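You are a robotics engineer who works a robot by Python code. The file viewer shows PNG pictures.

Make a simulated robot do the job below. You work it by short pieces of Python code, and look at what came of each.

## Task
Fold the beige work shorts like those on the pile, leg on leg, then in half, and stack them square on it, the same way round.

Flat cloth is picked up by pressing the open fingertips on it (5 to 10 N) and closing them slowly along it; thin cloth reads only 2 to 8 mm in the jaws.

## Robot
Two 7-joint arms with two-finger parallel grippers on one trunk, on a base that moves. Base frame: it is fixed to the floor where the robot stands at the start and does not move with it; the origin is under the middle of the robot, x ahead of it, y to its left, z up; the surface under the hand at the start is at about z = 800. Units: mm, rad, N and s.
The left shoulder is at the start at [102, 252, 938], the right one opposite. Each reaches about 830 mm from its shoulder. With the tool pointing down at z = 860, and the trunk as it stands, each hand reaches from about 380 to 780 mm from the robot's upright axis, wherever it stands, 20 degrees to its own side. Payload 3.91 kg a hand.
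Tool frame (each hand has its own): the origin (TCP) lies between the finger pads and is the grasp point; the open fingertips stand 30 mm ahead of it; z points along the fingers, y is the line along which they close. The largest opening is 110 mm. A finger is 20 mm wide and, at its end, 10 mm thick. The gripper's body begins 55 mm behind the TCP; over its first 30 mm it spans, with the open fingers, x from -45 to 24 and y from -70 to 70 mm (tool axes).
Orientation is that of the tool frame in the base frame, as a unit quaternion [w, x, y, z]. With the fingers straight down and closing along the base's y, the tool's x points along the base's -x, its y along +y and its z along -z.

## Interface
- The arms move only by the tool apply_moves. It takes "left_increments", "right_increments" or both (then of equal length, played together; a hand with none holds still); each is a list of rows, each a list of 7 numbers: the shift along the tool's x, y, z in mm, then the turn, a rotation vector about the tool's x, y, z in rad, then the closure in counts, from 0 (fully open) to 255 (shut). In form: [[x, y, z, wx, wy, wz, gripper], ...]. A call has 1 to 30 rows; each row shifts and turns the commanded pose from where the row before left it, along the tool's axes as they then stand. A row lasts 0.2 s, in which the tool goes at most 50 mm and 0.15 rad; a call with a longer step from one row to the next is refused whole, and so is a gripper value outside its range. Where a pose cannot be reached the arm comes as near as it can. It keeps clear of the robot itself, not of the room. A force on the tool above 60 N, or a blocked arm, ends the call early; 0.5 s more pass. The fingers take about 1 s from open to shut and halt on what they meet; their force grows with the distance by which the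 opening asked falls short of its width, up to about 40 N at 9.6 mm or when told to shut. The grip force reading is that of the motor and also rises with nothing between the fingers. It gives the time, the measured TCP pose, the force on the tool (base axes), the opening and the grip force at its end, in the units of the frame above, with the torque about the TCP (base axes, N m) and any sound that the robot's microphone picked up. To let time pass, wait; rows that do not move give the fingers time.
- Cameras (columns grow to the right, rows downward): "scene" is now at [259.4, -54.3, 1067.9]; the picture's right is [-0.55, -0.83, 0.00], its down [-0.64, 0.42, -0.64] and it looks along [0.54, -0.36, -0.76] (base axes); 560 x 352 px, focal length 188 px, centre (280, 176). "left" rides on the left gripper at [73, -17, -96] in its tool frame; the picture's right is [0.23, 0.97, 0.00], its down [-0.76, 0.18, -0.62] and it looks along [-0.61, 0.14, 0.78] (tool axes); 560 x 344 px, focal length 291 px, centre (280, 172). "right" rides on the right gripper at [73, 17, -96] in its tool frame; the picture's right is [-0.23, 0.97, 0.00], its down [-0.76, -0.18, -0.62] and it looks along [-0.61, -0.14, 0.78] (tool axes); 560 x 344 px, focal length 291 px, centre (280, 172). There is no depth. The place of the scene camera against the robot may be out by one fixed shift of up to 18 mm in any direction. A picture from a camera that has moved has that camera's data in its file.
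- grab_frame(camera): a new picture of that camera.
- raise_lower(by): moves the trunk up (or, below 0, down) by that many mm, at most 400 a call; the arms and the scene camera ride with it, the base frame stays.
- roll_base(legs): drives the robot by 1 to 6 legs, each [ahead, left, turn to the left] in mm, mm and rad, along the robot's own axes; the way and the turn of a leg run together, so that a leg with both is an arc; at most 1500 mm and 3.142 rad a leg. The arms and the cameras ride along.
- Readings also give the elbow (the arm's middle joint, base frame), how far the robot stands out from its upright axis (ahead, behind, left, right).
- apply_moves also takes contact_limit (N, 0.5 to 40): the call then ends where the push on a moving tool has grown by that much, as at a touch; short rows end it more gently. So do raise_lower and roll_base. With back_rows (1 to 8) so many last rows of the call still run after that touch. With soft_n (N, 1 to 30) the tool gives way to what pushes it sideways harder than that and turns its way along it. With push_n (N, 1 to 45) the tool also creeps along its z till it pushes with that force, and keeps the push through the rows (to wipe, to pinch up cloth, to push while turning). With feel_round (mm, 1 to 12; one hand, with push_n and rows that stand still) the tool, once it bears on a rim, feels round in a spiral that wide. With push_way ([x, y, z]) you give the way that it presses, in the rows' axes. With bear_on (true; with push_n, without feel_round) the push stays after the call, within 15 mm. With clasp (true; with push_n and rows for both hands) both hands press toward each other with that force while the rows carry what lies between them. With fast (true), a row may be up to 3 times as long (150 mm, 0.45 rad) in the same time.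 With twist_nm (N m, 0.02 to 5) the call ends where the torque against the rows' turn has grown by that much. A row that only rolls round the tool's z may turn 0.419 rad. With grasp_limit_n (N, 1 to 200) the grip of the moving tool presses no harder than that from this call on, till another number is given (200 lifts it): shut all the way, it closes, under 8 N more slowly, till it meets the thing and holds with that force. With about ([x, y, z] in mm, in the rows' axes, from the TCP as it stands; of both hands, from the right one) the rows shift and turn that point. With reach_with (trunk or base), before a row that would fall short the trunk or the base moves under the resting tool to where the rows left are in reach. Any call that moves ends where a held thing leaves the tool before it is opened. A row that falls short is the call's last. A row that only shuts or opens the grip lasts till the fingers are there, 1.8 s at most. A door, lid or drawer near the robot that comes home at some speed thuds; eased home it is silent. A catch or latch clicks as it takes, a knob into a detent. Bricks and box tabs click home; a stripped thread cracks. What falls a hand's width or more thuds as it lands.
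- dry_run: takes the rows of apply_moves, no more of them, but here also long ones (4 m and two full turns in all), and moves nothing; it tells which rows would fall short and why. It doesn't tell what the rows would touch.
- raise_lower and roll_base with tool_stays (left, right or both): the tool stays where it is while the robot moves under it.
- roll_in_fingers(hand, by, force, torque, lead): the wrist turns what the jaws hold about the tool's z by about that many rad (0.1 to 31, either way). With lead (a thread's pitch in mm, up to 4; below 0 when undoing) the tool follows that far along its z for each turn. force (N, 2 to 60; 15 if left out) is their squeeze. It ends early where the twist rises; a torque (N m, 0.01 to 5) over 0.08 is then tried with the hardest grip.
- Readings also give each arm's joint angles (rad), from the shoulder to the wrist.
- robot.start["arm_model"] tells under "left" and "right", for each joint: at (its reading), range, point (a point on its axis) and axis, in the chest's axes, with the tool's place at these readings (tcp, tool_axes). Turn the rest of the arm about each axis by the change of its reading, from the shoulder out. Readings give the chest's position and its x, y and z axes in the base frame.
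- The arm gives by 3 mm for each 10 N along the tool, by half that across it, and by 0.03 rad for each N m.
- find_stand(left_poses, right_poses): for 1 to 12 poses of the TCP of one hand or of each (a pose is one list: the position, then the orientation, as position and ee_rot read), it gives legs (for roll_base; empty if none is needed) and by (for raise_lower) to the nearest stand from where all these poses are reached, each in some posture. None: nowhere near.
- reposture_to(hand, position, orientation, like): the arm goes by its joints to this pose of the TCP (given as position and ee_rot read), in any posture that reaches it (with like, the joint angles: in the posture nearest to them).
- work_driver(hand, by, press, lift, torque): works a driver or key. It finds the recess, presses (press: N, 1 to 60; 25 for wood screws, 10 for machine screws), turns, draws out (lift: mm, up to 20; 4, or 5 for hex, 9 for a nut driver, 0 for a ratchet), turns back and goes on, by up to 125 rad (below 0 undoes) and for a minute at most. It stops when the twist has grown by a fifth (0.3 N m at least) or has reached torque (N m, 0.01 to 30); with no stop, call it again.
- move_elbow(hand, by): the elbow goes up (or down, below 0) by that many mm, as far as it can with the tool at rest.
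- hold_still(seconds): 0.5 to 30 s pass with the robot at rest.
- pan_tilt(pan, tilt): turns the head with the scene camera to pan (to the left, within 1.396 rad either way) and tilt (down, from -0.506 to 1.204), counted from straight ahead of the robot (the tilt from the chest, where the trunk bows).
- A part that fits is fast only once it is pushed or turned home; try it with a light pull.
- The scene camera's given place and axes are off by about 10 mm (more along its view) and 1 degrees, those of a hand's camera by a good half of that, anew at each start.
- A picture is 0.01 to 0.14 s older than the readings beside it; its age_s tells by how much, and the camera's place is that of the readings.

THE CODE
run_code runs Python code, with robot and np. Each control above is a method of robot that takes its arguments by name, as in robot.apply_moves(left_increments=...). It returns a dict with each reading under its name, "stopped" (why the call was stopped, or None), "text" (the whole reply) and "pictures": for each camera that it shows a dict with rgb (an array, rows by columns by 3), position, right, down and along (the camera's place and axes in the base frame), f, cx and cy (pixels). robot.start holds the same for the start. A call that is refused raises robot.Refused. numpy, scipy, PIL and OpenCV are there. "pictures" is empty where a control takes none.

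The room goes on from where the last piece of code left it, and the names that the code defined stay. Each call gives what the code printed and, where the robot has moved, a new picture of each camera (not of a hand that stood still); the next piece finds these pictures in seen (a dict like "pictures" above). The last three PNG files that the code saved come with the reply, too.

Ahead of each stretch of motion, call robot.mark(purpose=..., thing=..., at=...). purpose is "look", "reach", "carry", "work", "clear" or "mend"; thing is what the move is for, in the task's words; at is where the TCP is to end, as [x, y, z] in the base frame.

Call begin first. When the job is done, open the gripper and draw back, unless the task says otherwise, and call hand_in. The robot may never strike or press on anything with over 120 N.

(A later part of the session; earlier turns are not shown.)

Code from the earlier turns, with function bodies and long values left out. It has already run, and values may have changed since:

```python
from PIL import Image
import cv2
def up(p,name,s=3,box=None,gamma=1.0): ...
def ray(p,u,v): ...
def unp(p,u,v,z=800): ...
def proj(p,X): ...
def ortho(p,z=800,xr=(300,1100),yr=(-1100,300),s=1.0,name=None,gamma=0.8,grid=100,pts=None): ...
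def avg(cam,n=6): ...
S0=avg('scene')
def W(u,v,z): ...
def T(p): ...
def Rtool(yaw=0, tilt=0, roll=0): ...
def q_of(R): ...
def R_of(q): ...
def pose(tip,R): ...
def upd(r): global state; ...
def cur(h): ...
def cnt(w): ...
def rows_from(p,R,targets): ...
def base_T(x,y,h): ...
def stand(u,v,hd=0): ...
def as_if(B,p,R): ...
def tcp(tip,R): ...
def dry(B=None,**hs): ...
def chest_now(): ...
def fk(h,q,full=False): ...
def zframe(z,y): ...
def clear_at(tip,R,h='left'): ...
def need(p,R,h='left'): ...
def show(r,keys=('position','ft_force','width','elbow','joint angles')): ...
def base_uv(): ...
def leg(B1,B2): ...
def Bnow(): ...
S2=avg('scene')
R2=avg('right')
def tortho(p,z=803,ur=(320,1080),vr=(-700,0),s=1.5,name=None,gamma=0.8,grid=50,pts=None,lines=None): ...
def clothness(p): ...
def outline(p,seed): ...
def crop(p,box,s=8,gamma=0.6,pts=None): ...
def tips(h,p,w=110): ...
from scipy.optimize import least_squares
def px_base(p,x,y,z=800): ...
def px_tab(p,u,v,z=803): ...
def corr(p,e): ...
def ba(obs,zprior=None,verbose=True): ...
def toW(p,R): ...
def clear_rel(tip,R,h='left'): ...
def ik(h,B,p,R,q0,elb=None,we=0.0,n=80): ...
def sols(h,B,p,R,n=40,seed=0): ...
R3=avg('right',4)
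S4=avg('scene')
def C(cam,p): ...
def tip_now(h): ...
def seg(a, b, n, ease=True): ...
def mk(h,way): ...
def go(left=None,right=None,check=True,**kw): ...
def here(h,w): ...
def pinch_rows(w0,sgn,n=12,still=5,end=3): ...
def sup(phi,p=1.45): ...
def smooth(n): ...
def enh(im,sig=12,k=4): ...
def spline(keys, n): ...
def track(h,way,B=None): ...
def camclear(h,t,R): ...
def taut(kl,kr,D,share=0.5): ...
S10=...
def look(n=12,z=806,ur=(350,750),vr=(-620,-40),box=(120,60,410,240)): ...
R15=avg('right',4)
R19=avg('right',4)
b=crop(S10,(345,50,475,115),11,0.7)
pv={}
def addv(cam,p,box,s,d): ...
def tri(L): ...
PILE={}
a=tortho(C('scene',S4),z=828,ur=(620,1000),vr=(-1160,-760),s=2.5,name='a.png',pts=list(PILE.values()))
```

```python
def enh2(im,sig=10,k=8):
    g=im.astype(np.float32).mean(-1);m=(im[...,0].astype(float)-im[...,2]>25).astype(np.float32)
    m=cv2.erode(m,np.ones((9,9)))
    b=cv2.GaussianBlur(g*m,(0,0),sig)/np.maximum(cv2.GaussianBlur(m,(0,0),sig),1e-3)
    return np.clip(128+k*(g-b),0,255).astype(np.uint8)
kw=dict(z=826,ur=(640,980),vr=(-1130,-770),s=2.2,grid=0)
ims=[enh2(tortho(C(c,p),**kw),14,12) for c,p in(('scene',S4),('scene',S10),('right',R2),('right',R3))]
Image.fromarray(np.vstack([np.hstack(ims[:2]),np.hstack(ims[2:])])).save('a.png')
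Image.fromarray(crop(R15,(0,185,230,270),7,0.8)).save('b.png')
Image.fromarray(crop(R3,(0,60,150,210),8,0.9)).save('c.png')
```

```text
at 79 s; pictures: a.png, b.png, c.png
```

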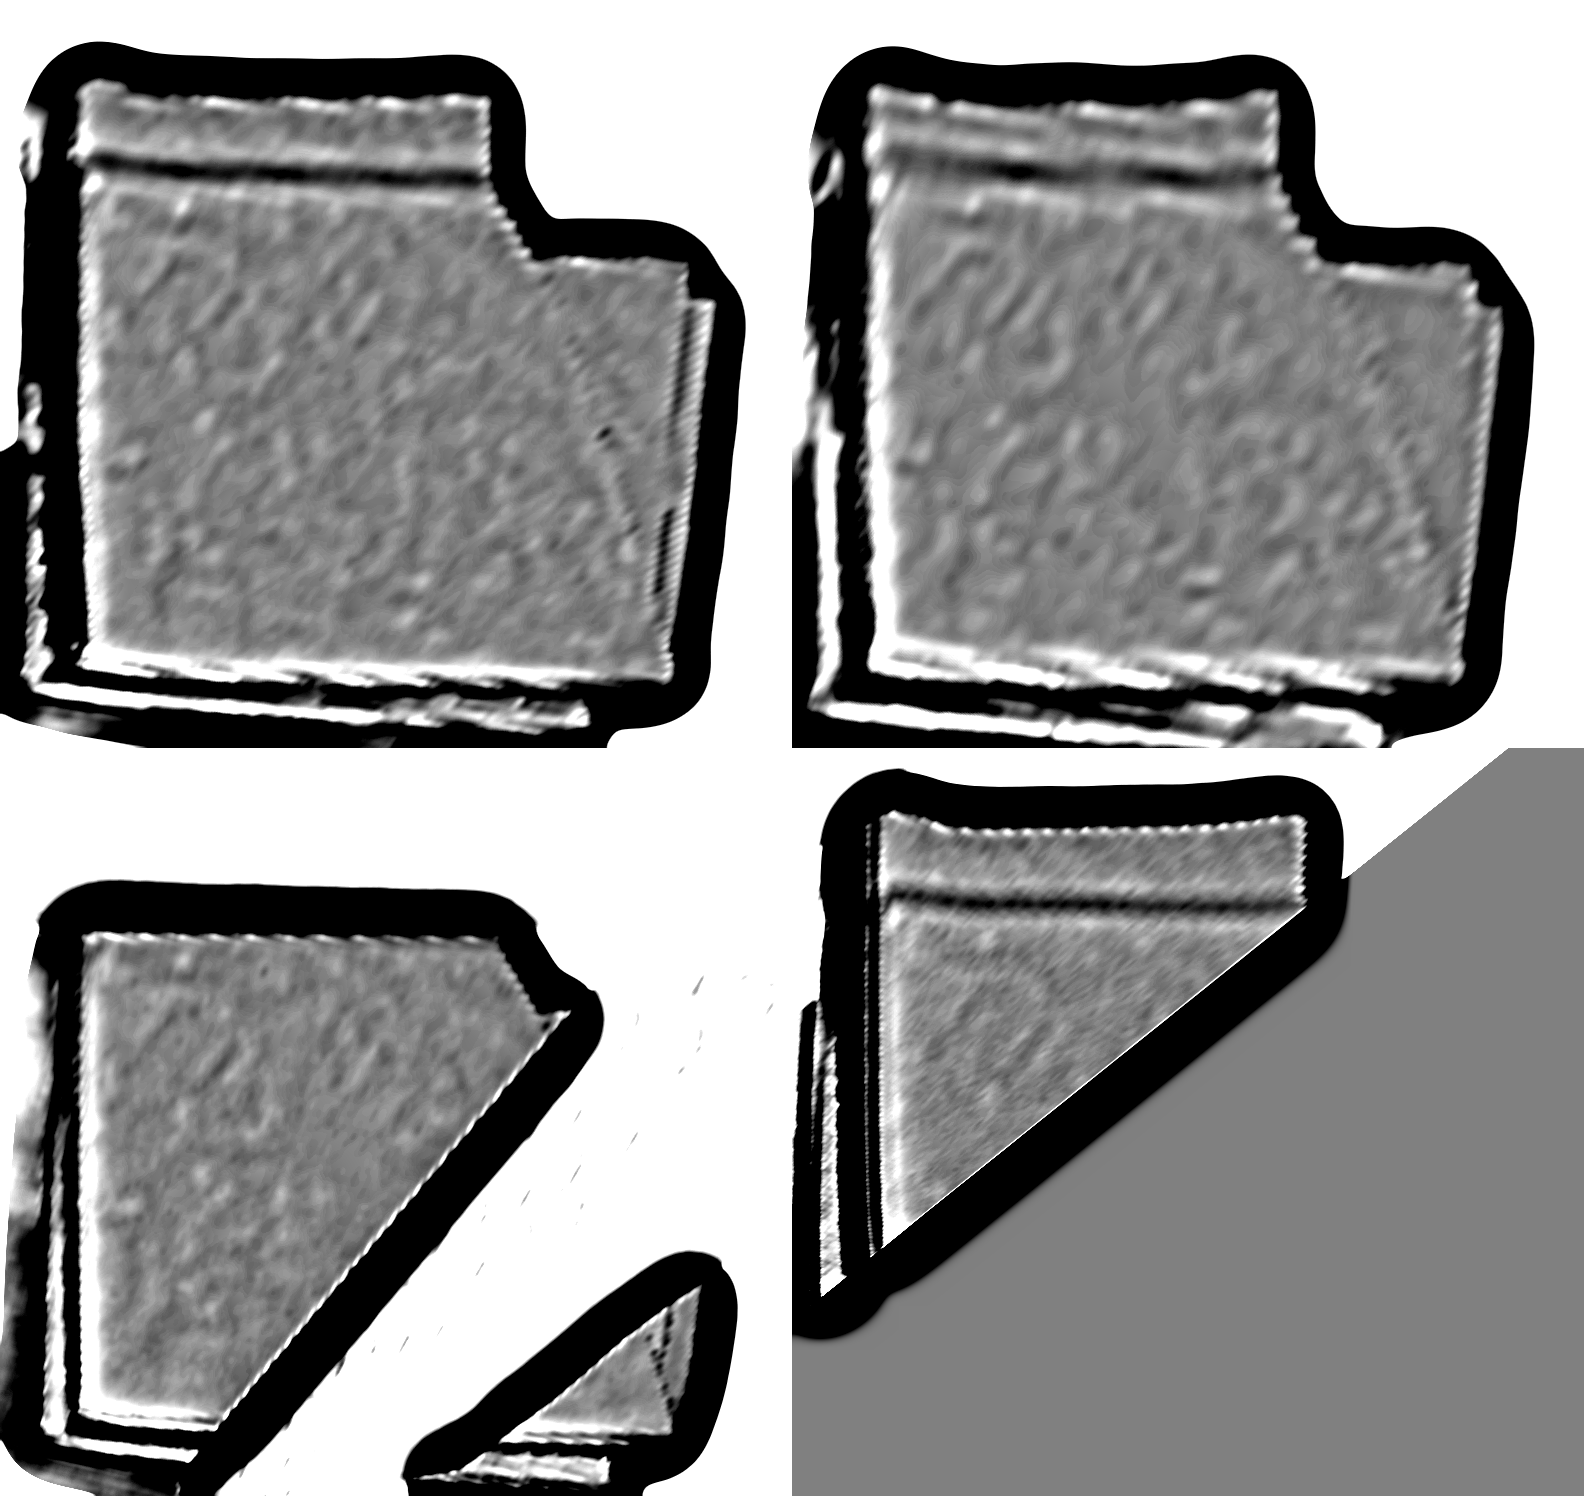

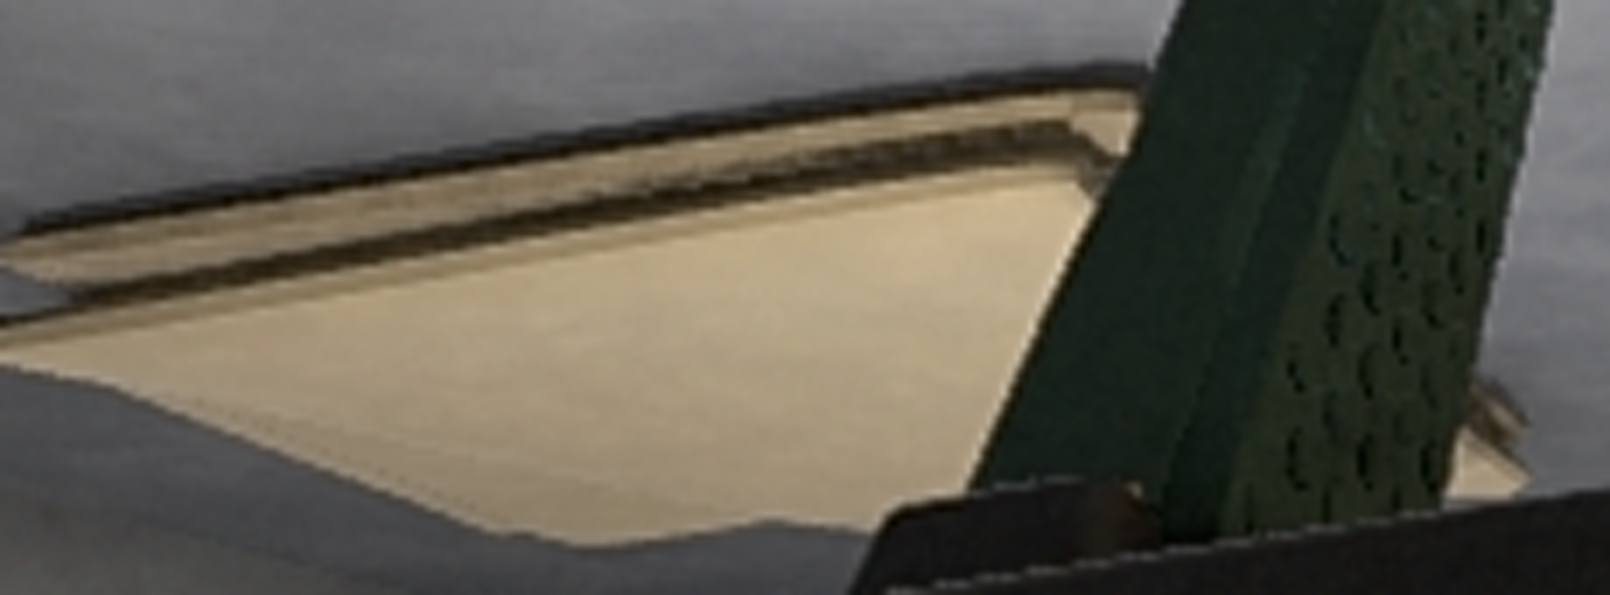

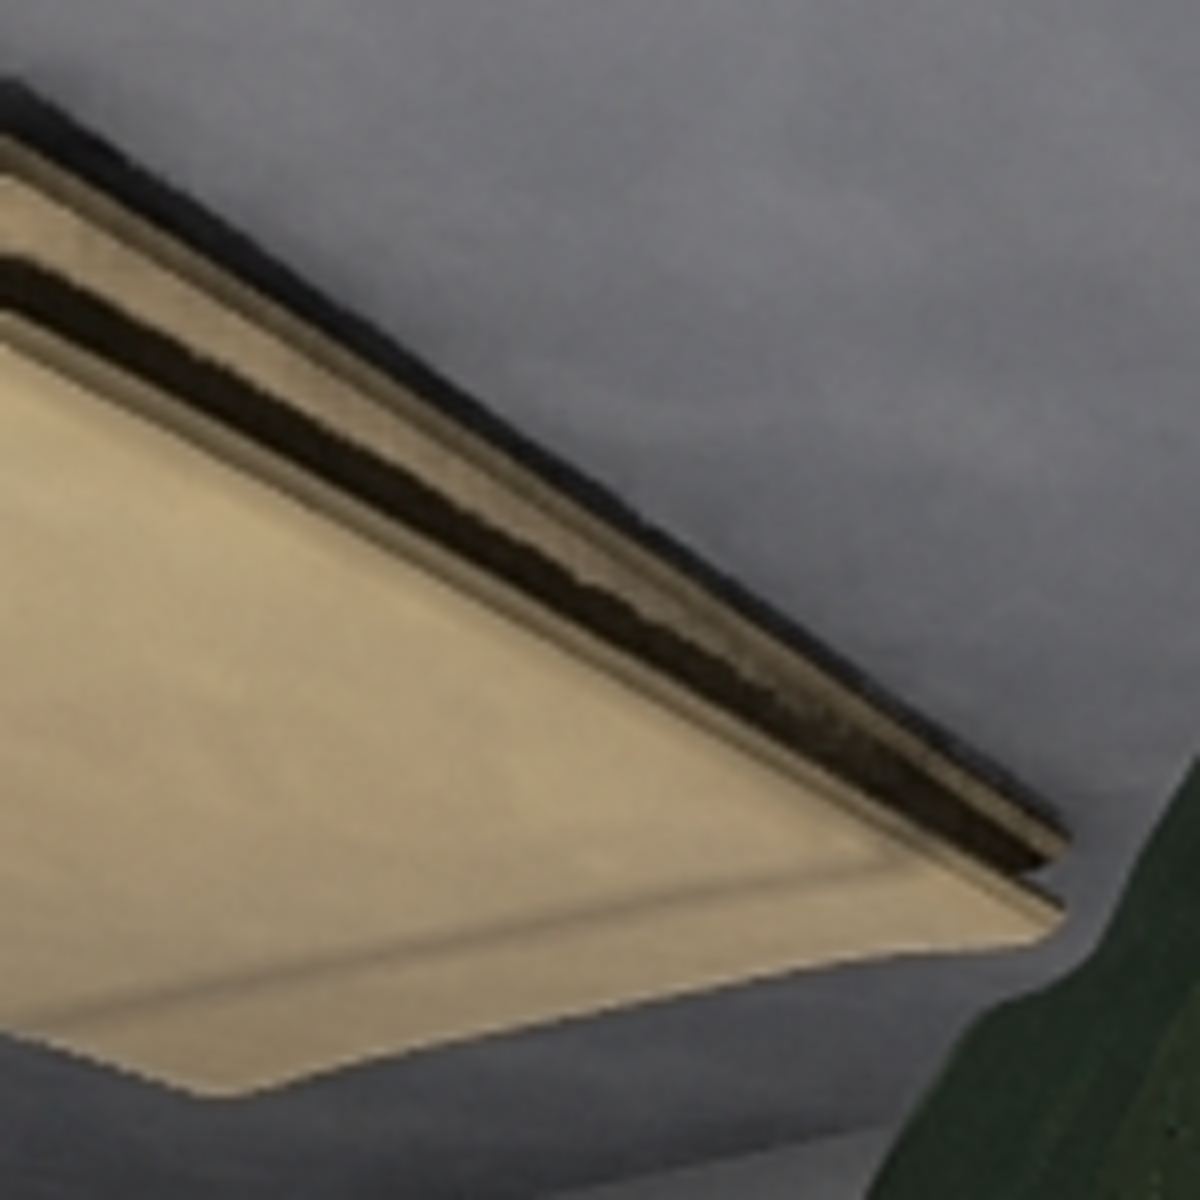

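```python
a=here('left',0);b=here('right',0)
wl=seg(a,(a[0]+[0,3,25],a[1],5),2,False);wl+=seg(wl[-1],((420,50,950),Rtool(0,15),55),6)
wr=seg(b,(b[0]+[0,0,25],b[1],5),2,False);wr+=seg(wr[-1],((410,-420,915),Rtool(0,0),66),6)
robot.mark(purpose="clear",thing="shorts folded leg on leg",at=list(tcp(W(*wr[-1][0]),wr[-1][1])))
r=go(wl,wr)
if r:
    robot.mark(purpose="reach",thing="waistband of the shorts",at=list(tcp(W(585,-107,835),Rtool())))
    r=upd(robot.roll_base(legs=[leg(Bnow(),stand(85,-275))]));show(r);print(base_uv())
    S20=look(box=(130,70,450,260))
```

```text
t 80.6 stopped: None base [9.3, -335.7, 0.242]
  left tip(uvz) [419.   50.6 949.1] F [0.2, -0.5, 0.1] w 55.0 gf 0.1 elbow [ 115.  233. 1135.] q [2.59, 1.265, -1.89, 2.018, 1.58, -1.447, 0.742]
  right tip(uvz) [ 410.2 -419.   913.7] F [0.1, -0.4, -0.4] w 65.5 gf 0.1 elbow [ 301. -707. 1146.] q [2.321, 0.482, -1.686, 1.803, 1.747, -1.513, 1.309]
  ["left joints allow a turn about the tool's z of: [3.665, -2.269]", "right joints allow a turn about the tool's z of: [1.745, -4.189]"]
t 82.3 stopped: None base [145.6, -245.4, 0.246]
  left tip(uvz) [576.3 105.  948.5] F [0.0, -0.1, -0.1] w 55.0 gf 0.1 elbow [ 273.  286. 1135.] q [2.59, 1.264, -1.89, 2.016, 1.58, -1.449, 0.744]
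  right tip(uvz) [ 568.1 -365.4  913.4] F [0.3, -0.3, 0.0] w 65.5 gf 0.1 elbow [ 458. -654. 1146.] q [2.321, 0.483, -1.686, 1.806, 1.747, -1.513, 1.309]
(np.float64(81.90742456562663), np.float64(-273.33439922744117), np.float64(0.09476176021825057))
at 82 s; pictures: scene, right, left, a.png, b.png
```

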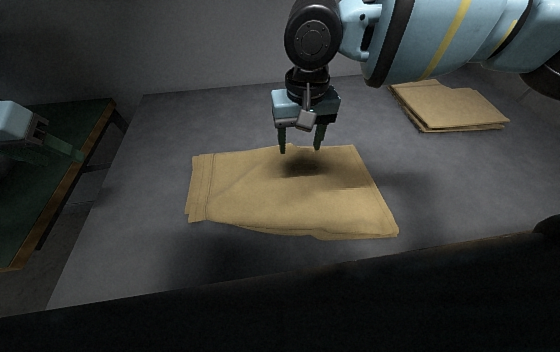

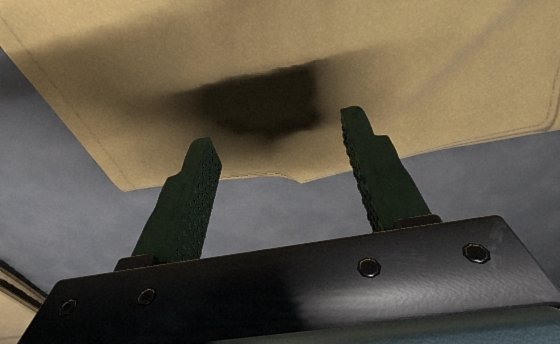

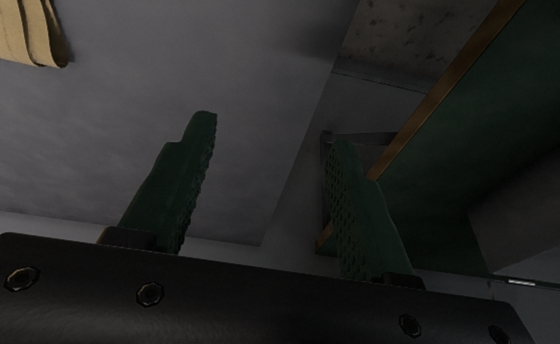

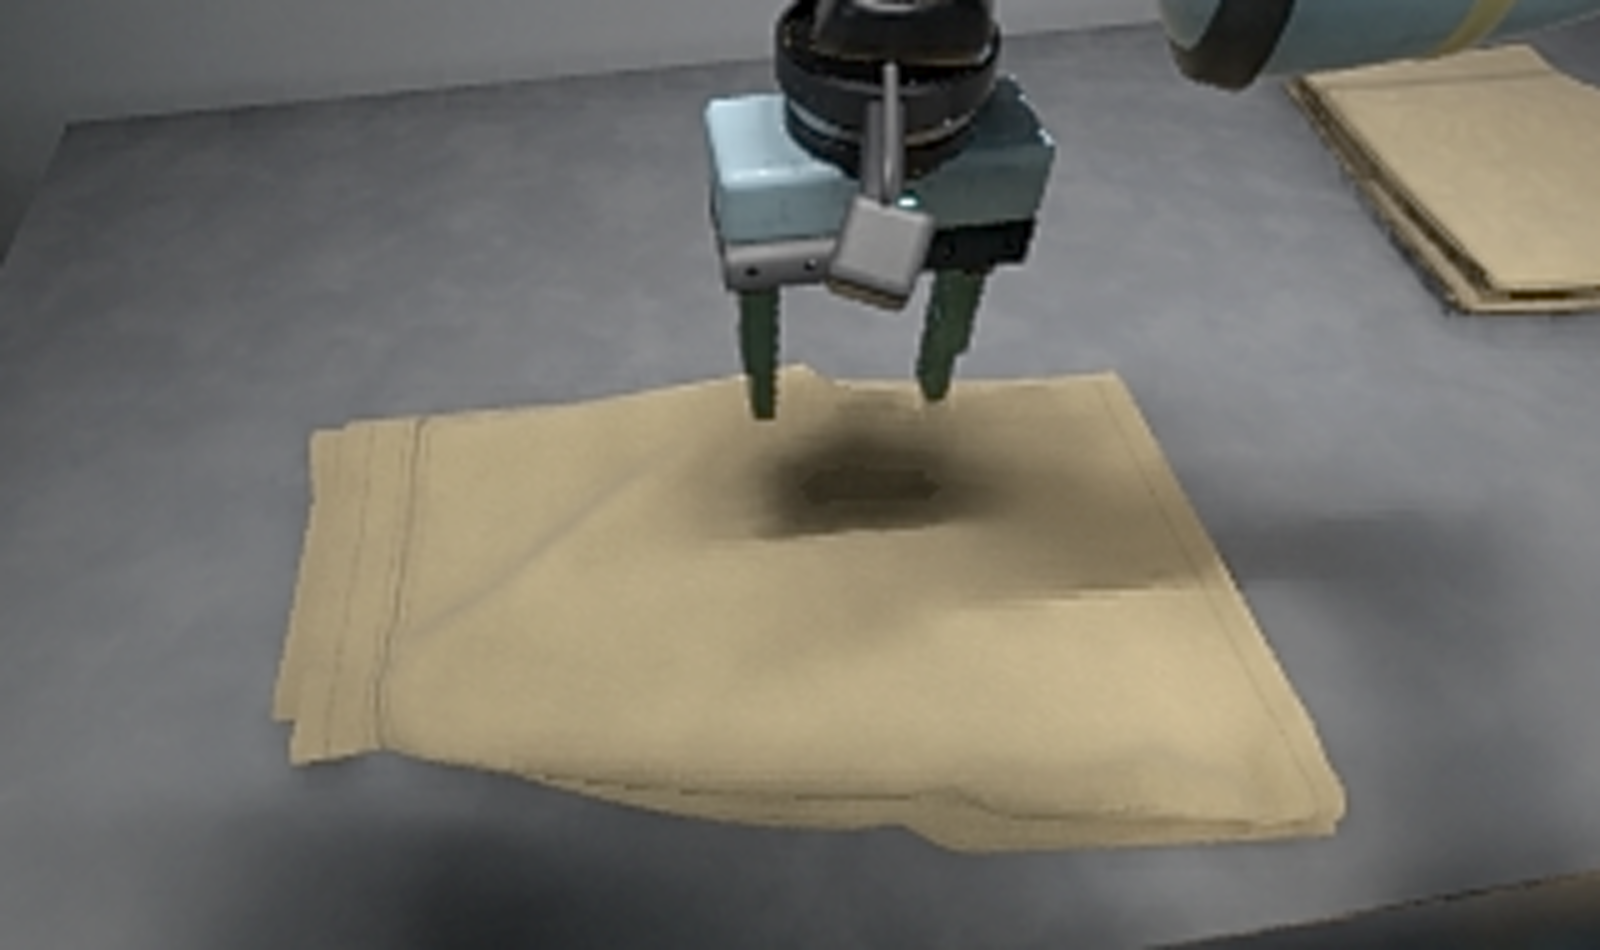

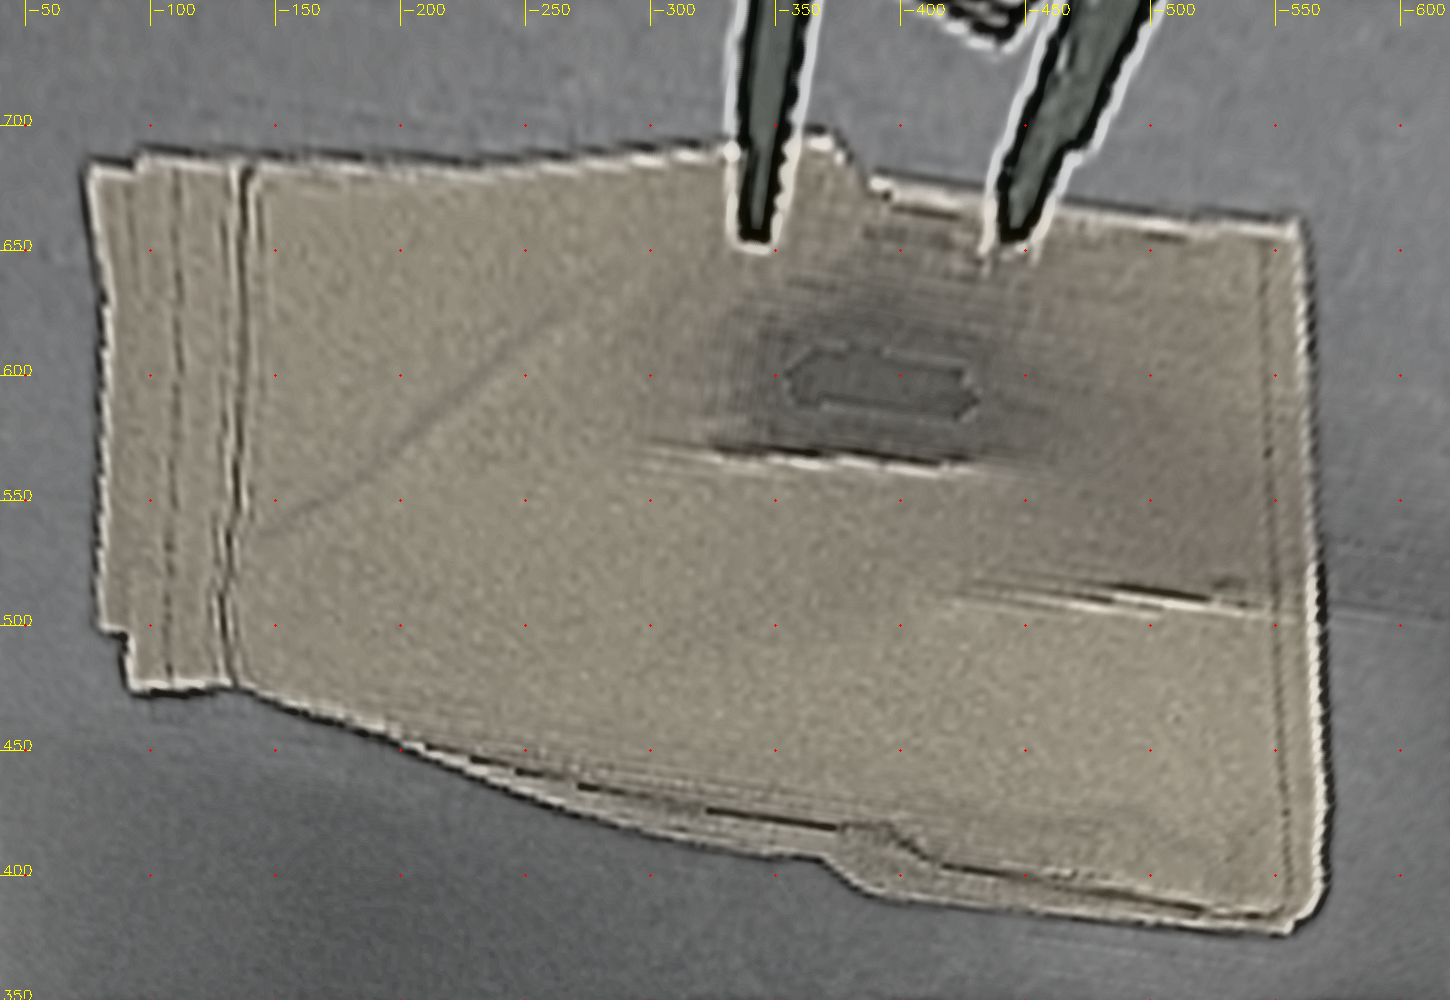

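```python
Rw=Rtool(0,0,-3.5)
a=here('right',66);b=((586,-107,838),Rw,66)
wr=seg(a,b,8)
robot.mark(purpose="reach",thing="waistband of the shorts",at=list(tcp(W(*b[0]),Rw)))
r=go(None,wr)
if r:
    R21=avg('right',4)
    tortho(C('right',R21),z=807,ur=(510,700),vr=(-230,-10),s=5,grid=20,name='a.png');
```

```text
DRY: right hand would fall short: row 7, 8 (row 7: the arm would meet the robot's body; short by 15.0 mm and 0.0 rad; no clear posture reaches the last pose from here; it does with the base 71.0 mm ahead and 71.0 to the left; it does with the tool turned by [0.262, 0.07, 0.0] rad about the base axes; with reach_with the robot looks for a place from which the rows are in reach)
at 82 s; pictures: scene
```

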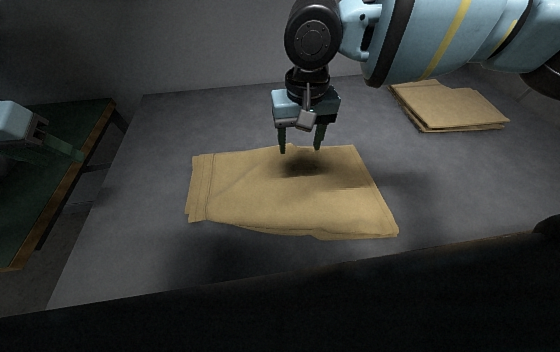

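```python
def P_(t,R): return (tcp(W(*t),R),R)
seqR=[P_((586,-107,838),Rw),P_((586,-107,803),Rw),P_((586,-200,960),Rtool(0,0,10)),P_((586,-320,1020),Rtool(0,0,25)),P_((586,-550,835),Rtool(0,0,55))]
for st in [(82,-273,8),(82,-273,12),(82,-230,0),(82,-200,0),(120,-240,0),(60,-200,0),(100,-250,6),(40,-150,0),(60,-130,-10)]:
    print(st,dry(stand(*st),right=seqR)['text'][:170])
S_=C('scene',S10)
tortho(S_,z=803,ur=(250,1100),vr=(-1450,-700),s=1.2,name='a.png',gamma=0.5);
up(S10,'b.png',3,gamma=0.45)
```

```text
(82, -273, 8) every row is in reach
(82, -273, 12) every row is in reach
(82, -230, 0) every row is in reach
(82, -200, 0) every row is in reach
(120, -240, 0) every row is in reach
(60, -200, 0) every row is in reach
(100, -250, 6) every row is in reach
(40, -150, 0) every row is in reach
(60, -130, -10) every row is in reach
at 82 s; pictures: scene, a.png, b.png
```

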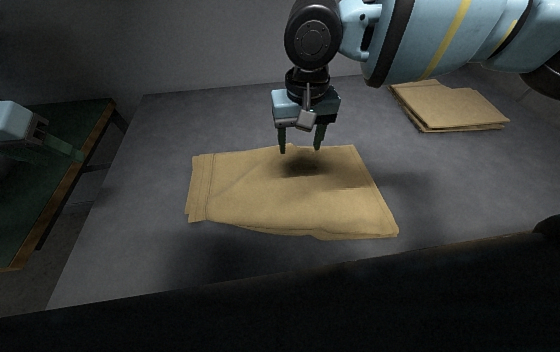

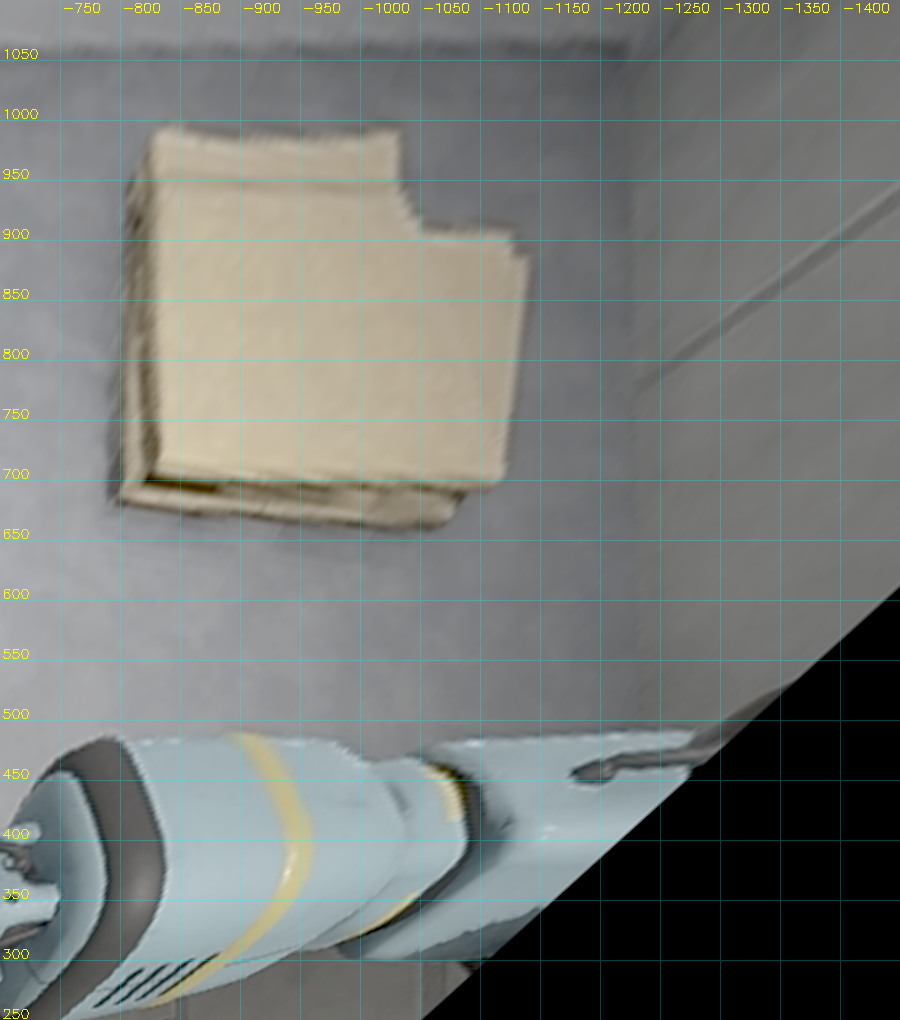

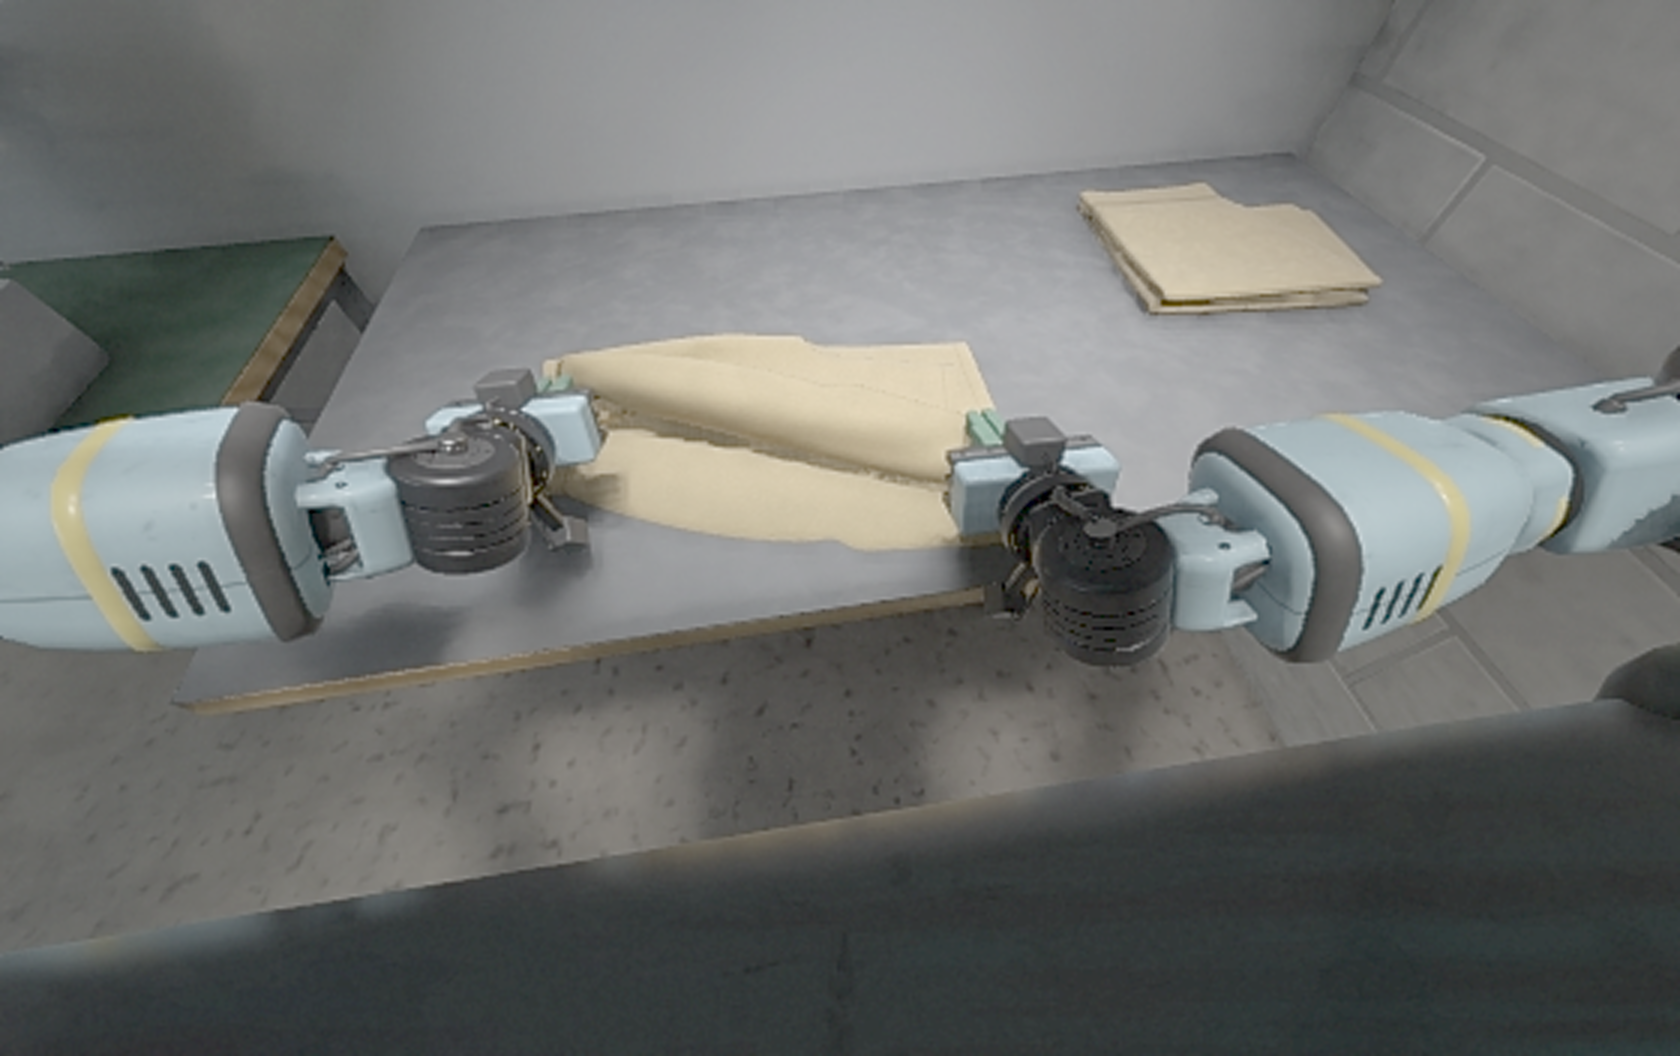

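```python
robot.mark(purpose="reach",thing="waistband of the shorts",at=list(tcp(W(586,-107,838),Rw)))
r=upd(robot.roll_base(legs=[leg(Bnow(),stand(78,-218))]));print(base_uv(),r['stopped'])
a=here('right',66);b=((586,-107,838),Rw,66)
r=go(None,seg(a,b,7))
if r:
    R21=avg('right',4)
    tortho(C('right',R21),z=807,ur=(510,700),vr=(-230,-10),s=5,grid=20,name='a.png');
```

```text
(np.float64(78.69547417368283), np.float64(-218.4263545101168), np.float64(0.20935331924441533)) None
t 85.7 stopped: None base [129.1, -192.7, 0.248]
  left tip(uvz) [571.9 159.4 948.7] F [-0.1, 0.1, 0.2] w 55.0 gf 0.0 elbow [ 267.  340. 1137.] q [2.585, 1.262, -1.894, 2.016, 1.574, -1.442, 0.744]
  right tip(uvz) [ 586.1 -106.9  838.5] F [0.1, -0.3, 0.2] w 65.5 gf 0.2 elbow [ 472. -379. 1095.] q [2.145, -0.192, -1.73, 1.101, 1.667, -1.496, 1.29]
  ["right joints allow a turn about the tool's z of: [1.745, -4.189]"]
at 86 s; pictures: scene, right, left, a.png
```

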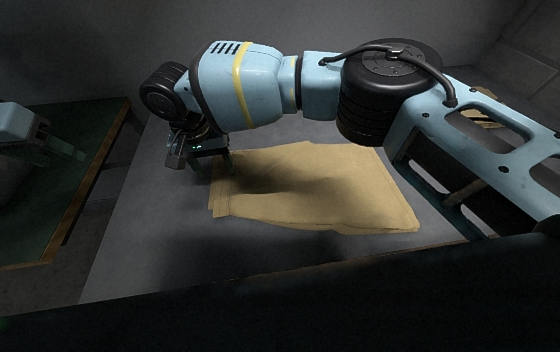

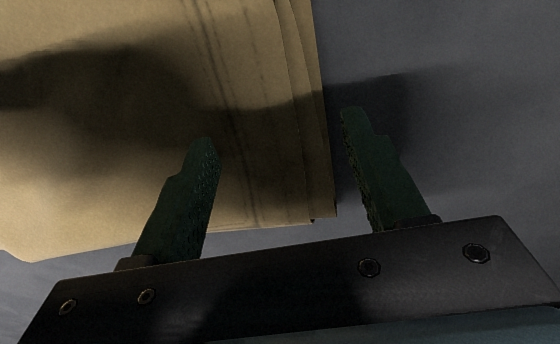

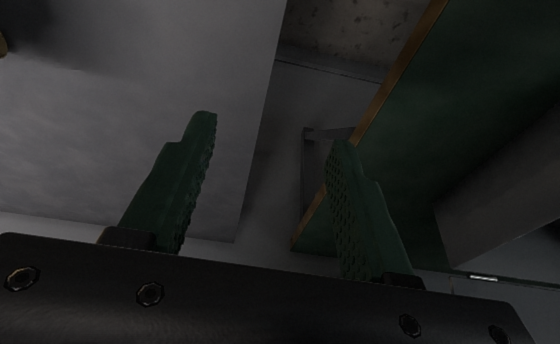

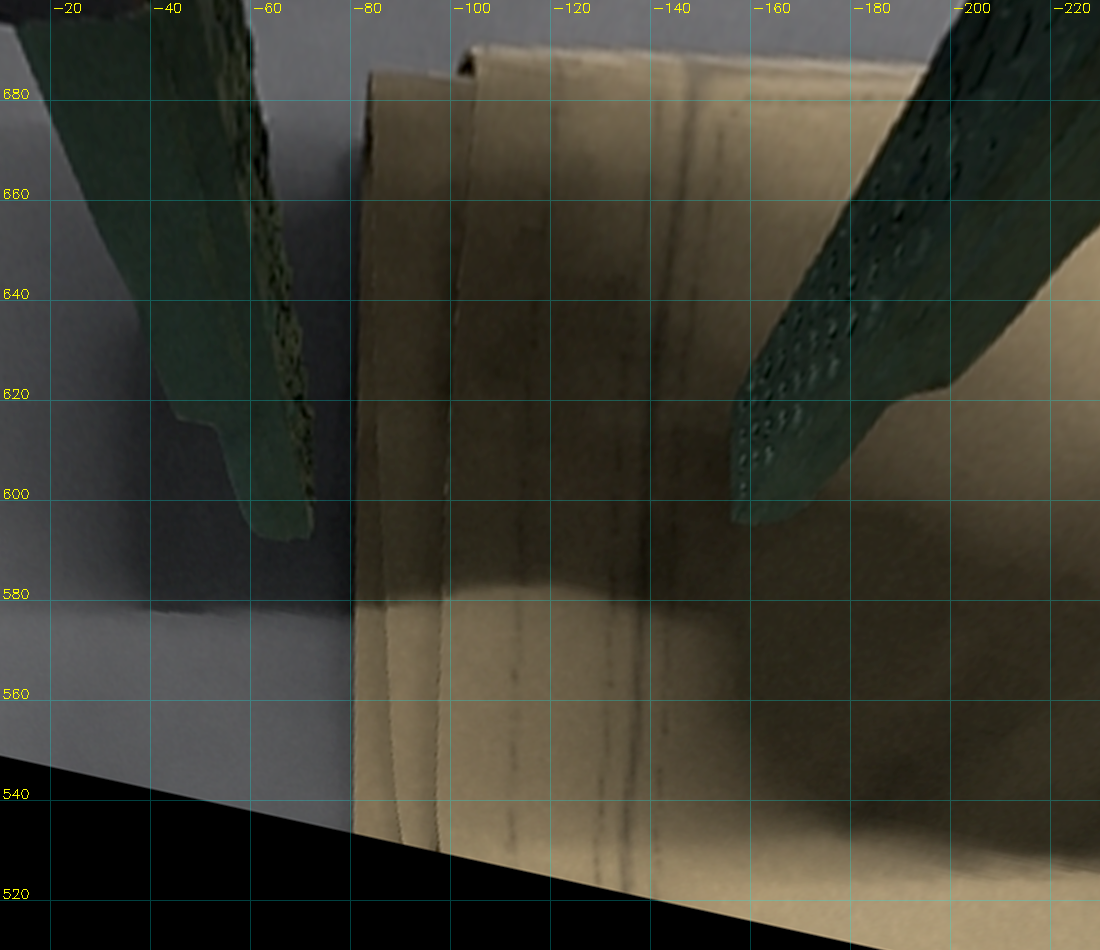

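```python
a=here('right',66);b=((586,-108,818),Rw,66);c=((586,-108,799),Rw,66)
robot.mark(purpose="reach",thing="waistband of the shorts",at=list(tcp(W(586,-108,806),Rw)))
r=go(None,seg(a,b,2,False)+seg(b,c,8,False),contact_limit=4)
a=here('right',66)
robot.mark(purpose="work",thing="pinch the waistband",at=list(tcp(W(586,-137,806),Rw)))
b=(a[0]+[0,-29,0],a[1],0)
r=go(None,[a]*5+seg(a,b,13,False)+[b]*3,push_n=8)
R22=avg('right',4);up(R22,'a.png',4,box=(100,0,460,260),gamma=0.55)
S22=avg('scene',6);up(S22,'b.png',7,box=(150,110,350,240),gamma=0.6)
```

```text
t 88.7 stopped: stopped in row 10 (right hand): the force on the tool changed by as much as was asked; the commanded pose now lies on the row's line, as far along as the tool got base [129.1, -192.7, 0.248]
  left tip(uvz) [571.7 159.5 948.6] F [0.2, -0.2, -0.1] w 55.0 gf 0.1 elbow [ 267.  340. 1136.] q [2.588, 1.264, -1.89, 2.016, 1.578, -1.447, 0.744]
  right tip(uvz) [ 585.5 -107.9  803.6] F [0.6, -0.2, 1.9] w 65.5 gf 0.0 elbow [ 471. -375. 1078.] q [2.108, -0.206, -1.787, 1.091, 1.646, -1.443, 1.293]
  ["right joints allow a turn about the tool's z of: [1.745, -4.189]", "stopped in row 10 (right hand): the force on the tool changed by as much as was asked; the commanded pose now lies on the row's line, as far along as the tool got"]
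t 93.1 stopped: None base [129.1, -192.7, 0.248]
  left tip(uvz) [571.5 159.6 948.9] F [0.0, -0.2, 0.4] w 55.0 gf 0.0 elbow [ 267.  340. 1136.] q [2.59, 1.264, -1.89, 2.016, 1.578, -1.447, 0.744]
  right tip(uvz) [ 585.7 -136.2  805.4] F [0.1, 1.9, 8.2] w 8.5 gf 16.3 elbow [ 480. -407. 1081.] q [2.115, -0.106, -1.778, 1.215, 1.628, -1.438, 1.318]
  ["right joints allow a turn about the tool's z of: [1.745, -4.189]"]
at 93 s; pictures: scene, right, a.png, b.png
```

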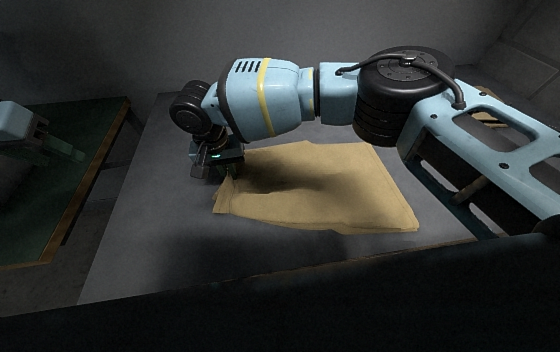

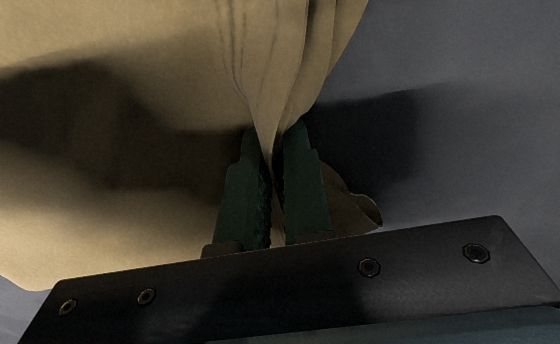

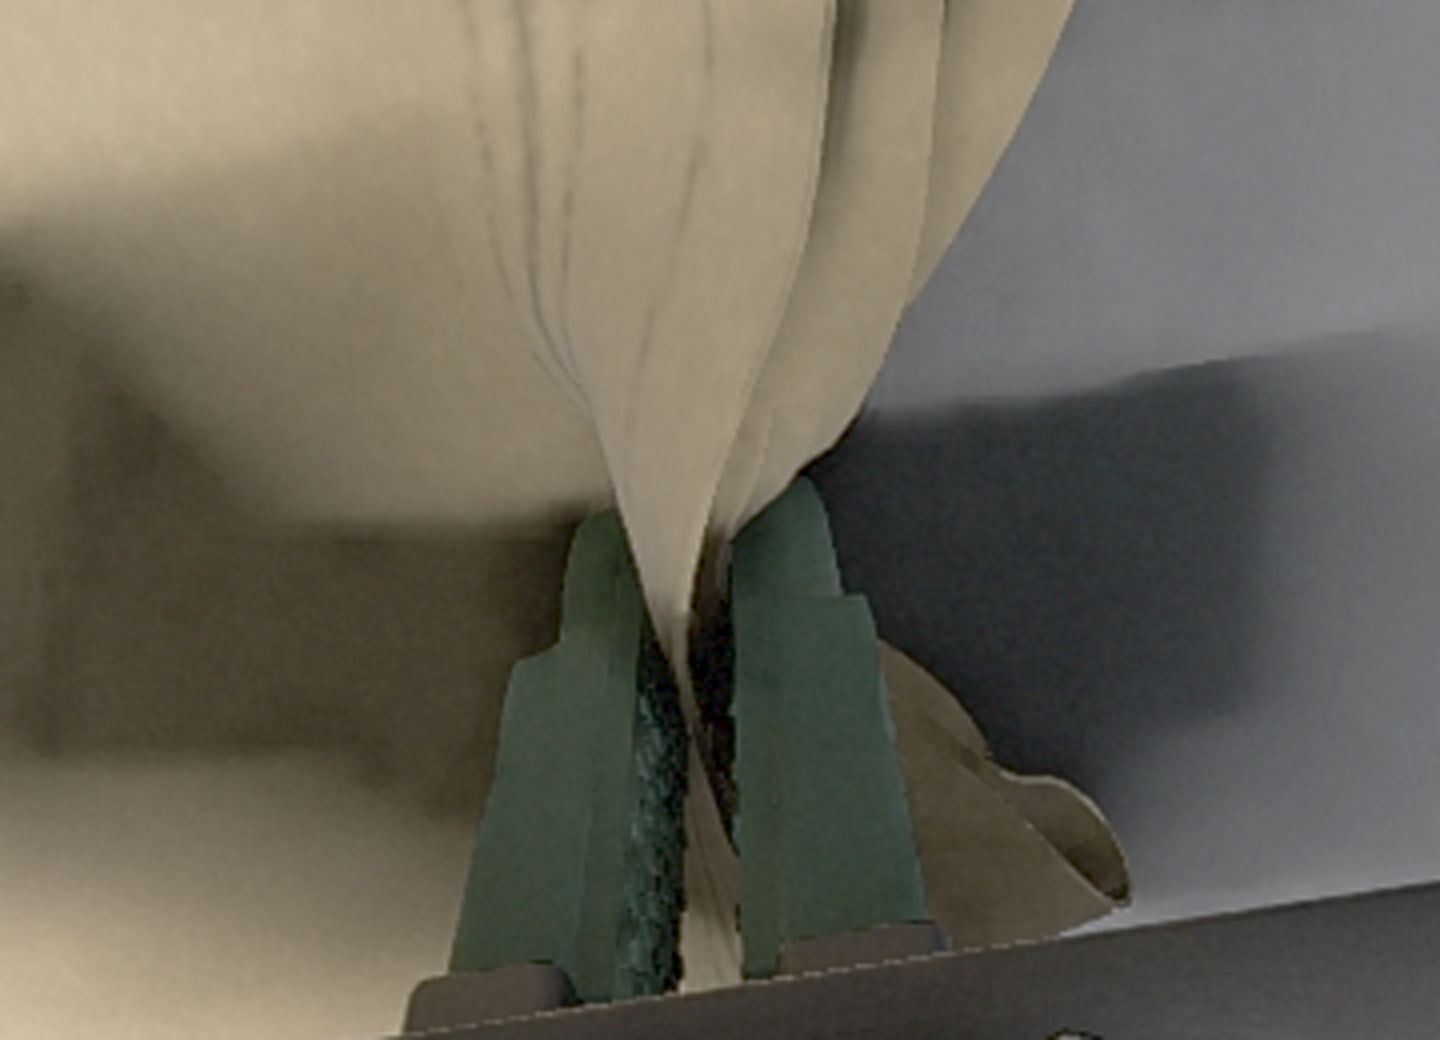

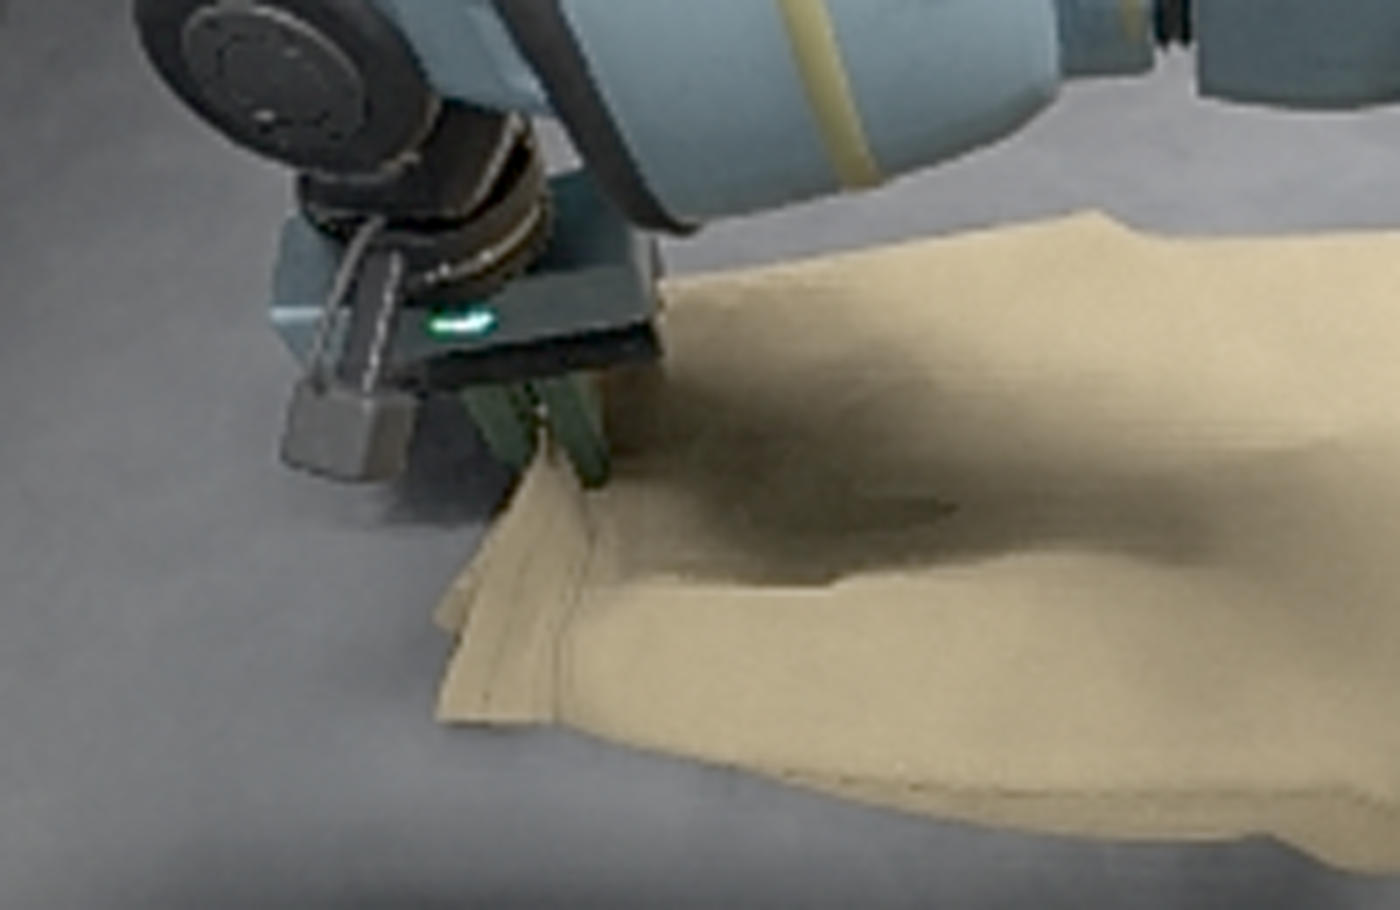

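```python
wr=[]
for s in smooth(11):
    x,h=sup(s*np.pi/2*0.85,1.5)
    wr.append(((586,-325+188.5*x,805.5+183*h),Rtool(0,0,-3.5+12*s),0))
robot.mark(purpose="work",thing="fold the shorts in half, waist over hems",at=list(tcp(W(*wr[-1][0]),wr[-1][1])))
r=go(None,wr)
R23=avg('right',4);up(R23,'a.png',2.5,gamma=0.55)
S23=avg('scene',6);up(S23,'b.png',6,box=(170,70,430,250),gamma=0.6)
```

```text
t 95.8 stopped: None base [129.1, -192.7, 0.248]
  left tip(uvz) [571.5 159.5 949.1] F [-0.1, -0.3, 0.3] w 55.0 gf 0.0 elbow [ 267.  340. 1136.] q [2.588, 1.264, -1.892, 2.016, 1.578, -1.445, 0.744]
  right tip(uvz) [ 586.4 -284.5  973. ] F [0.3, -0.2, -1.1] w 7.8 gf 14.1 elbow [ 456. -594. 1152.] q [2.323, 0.464, -1.541, 1.674, 1.826, -1.536, 1.229]
  ["right joints allow a turn about the tool's z of: [2.094, -4.189]"]
at 97 s; pictures: scene, right, a.png, b.png
```

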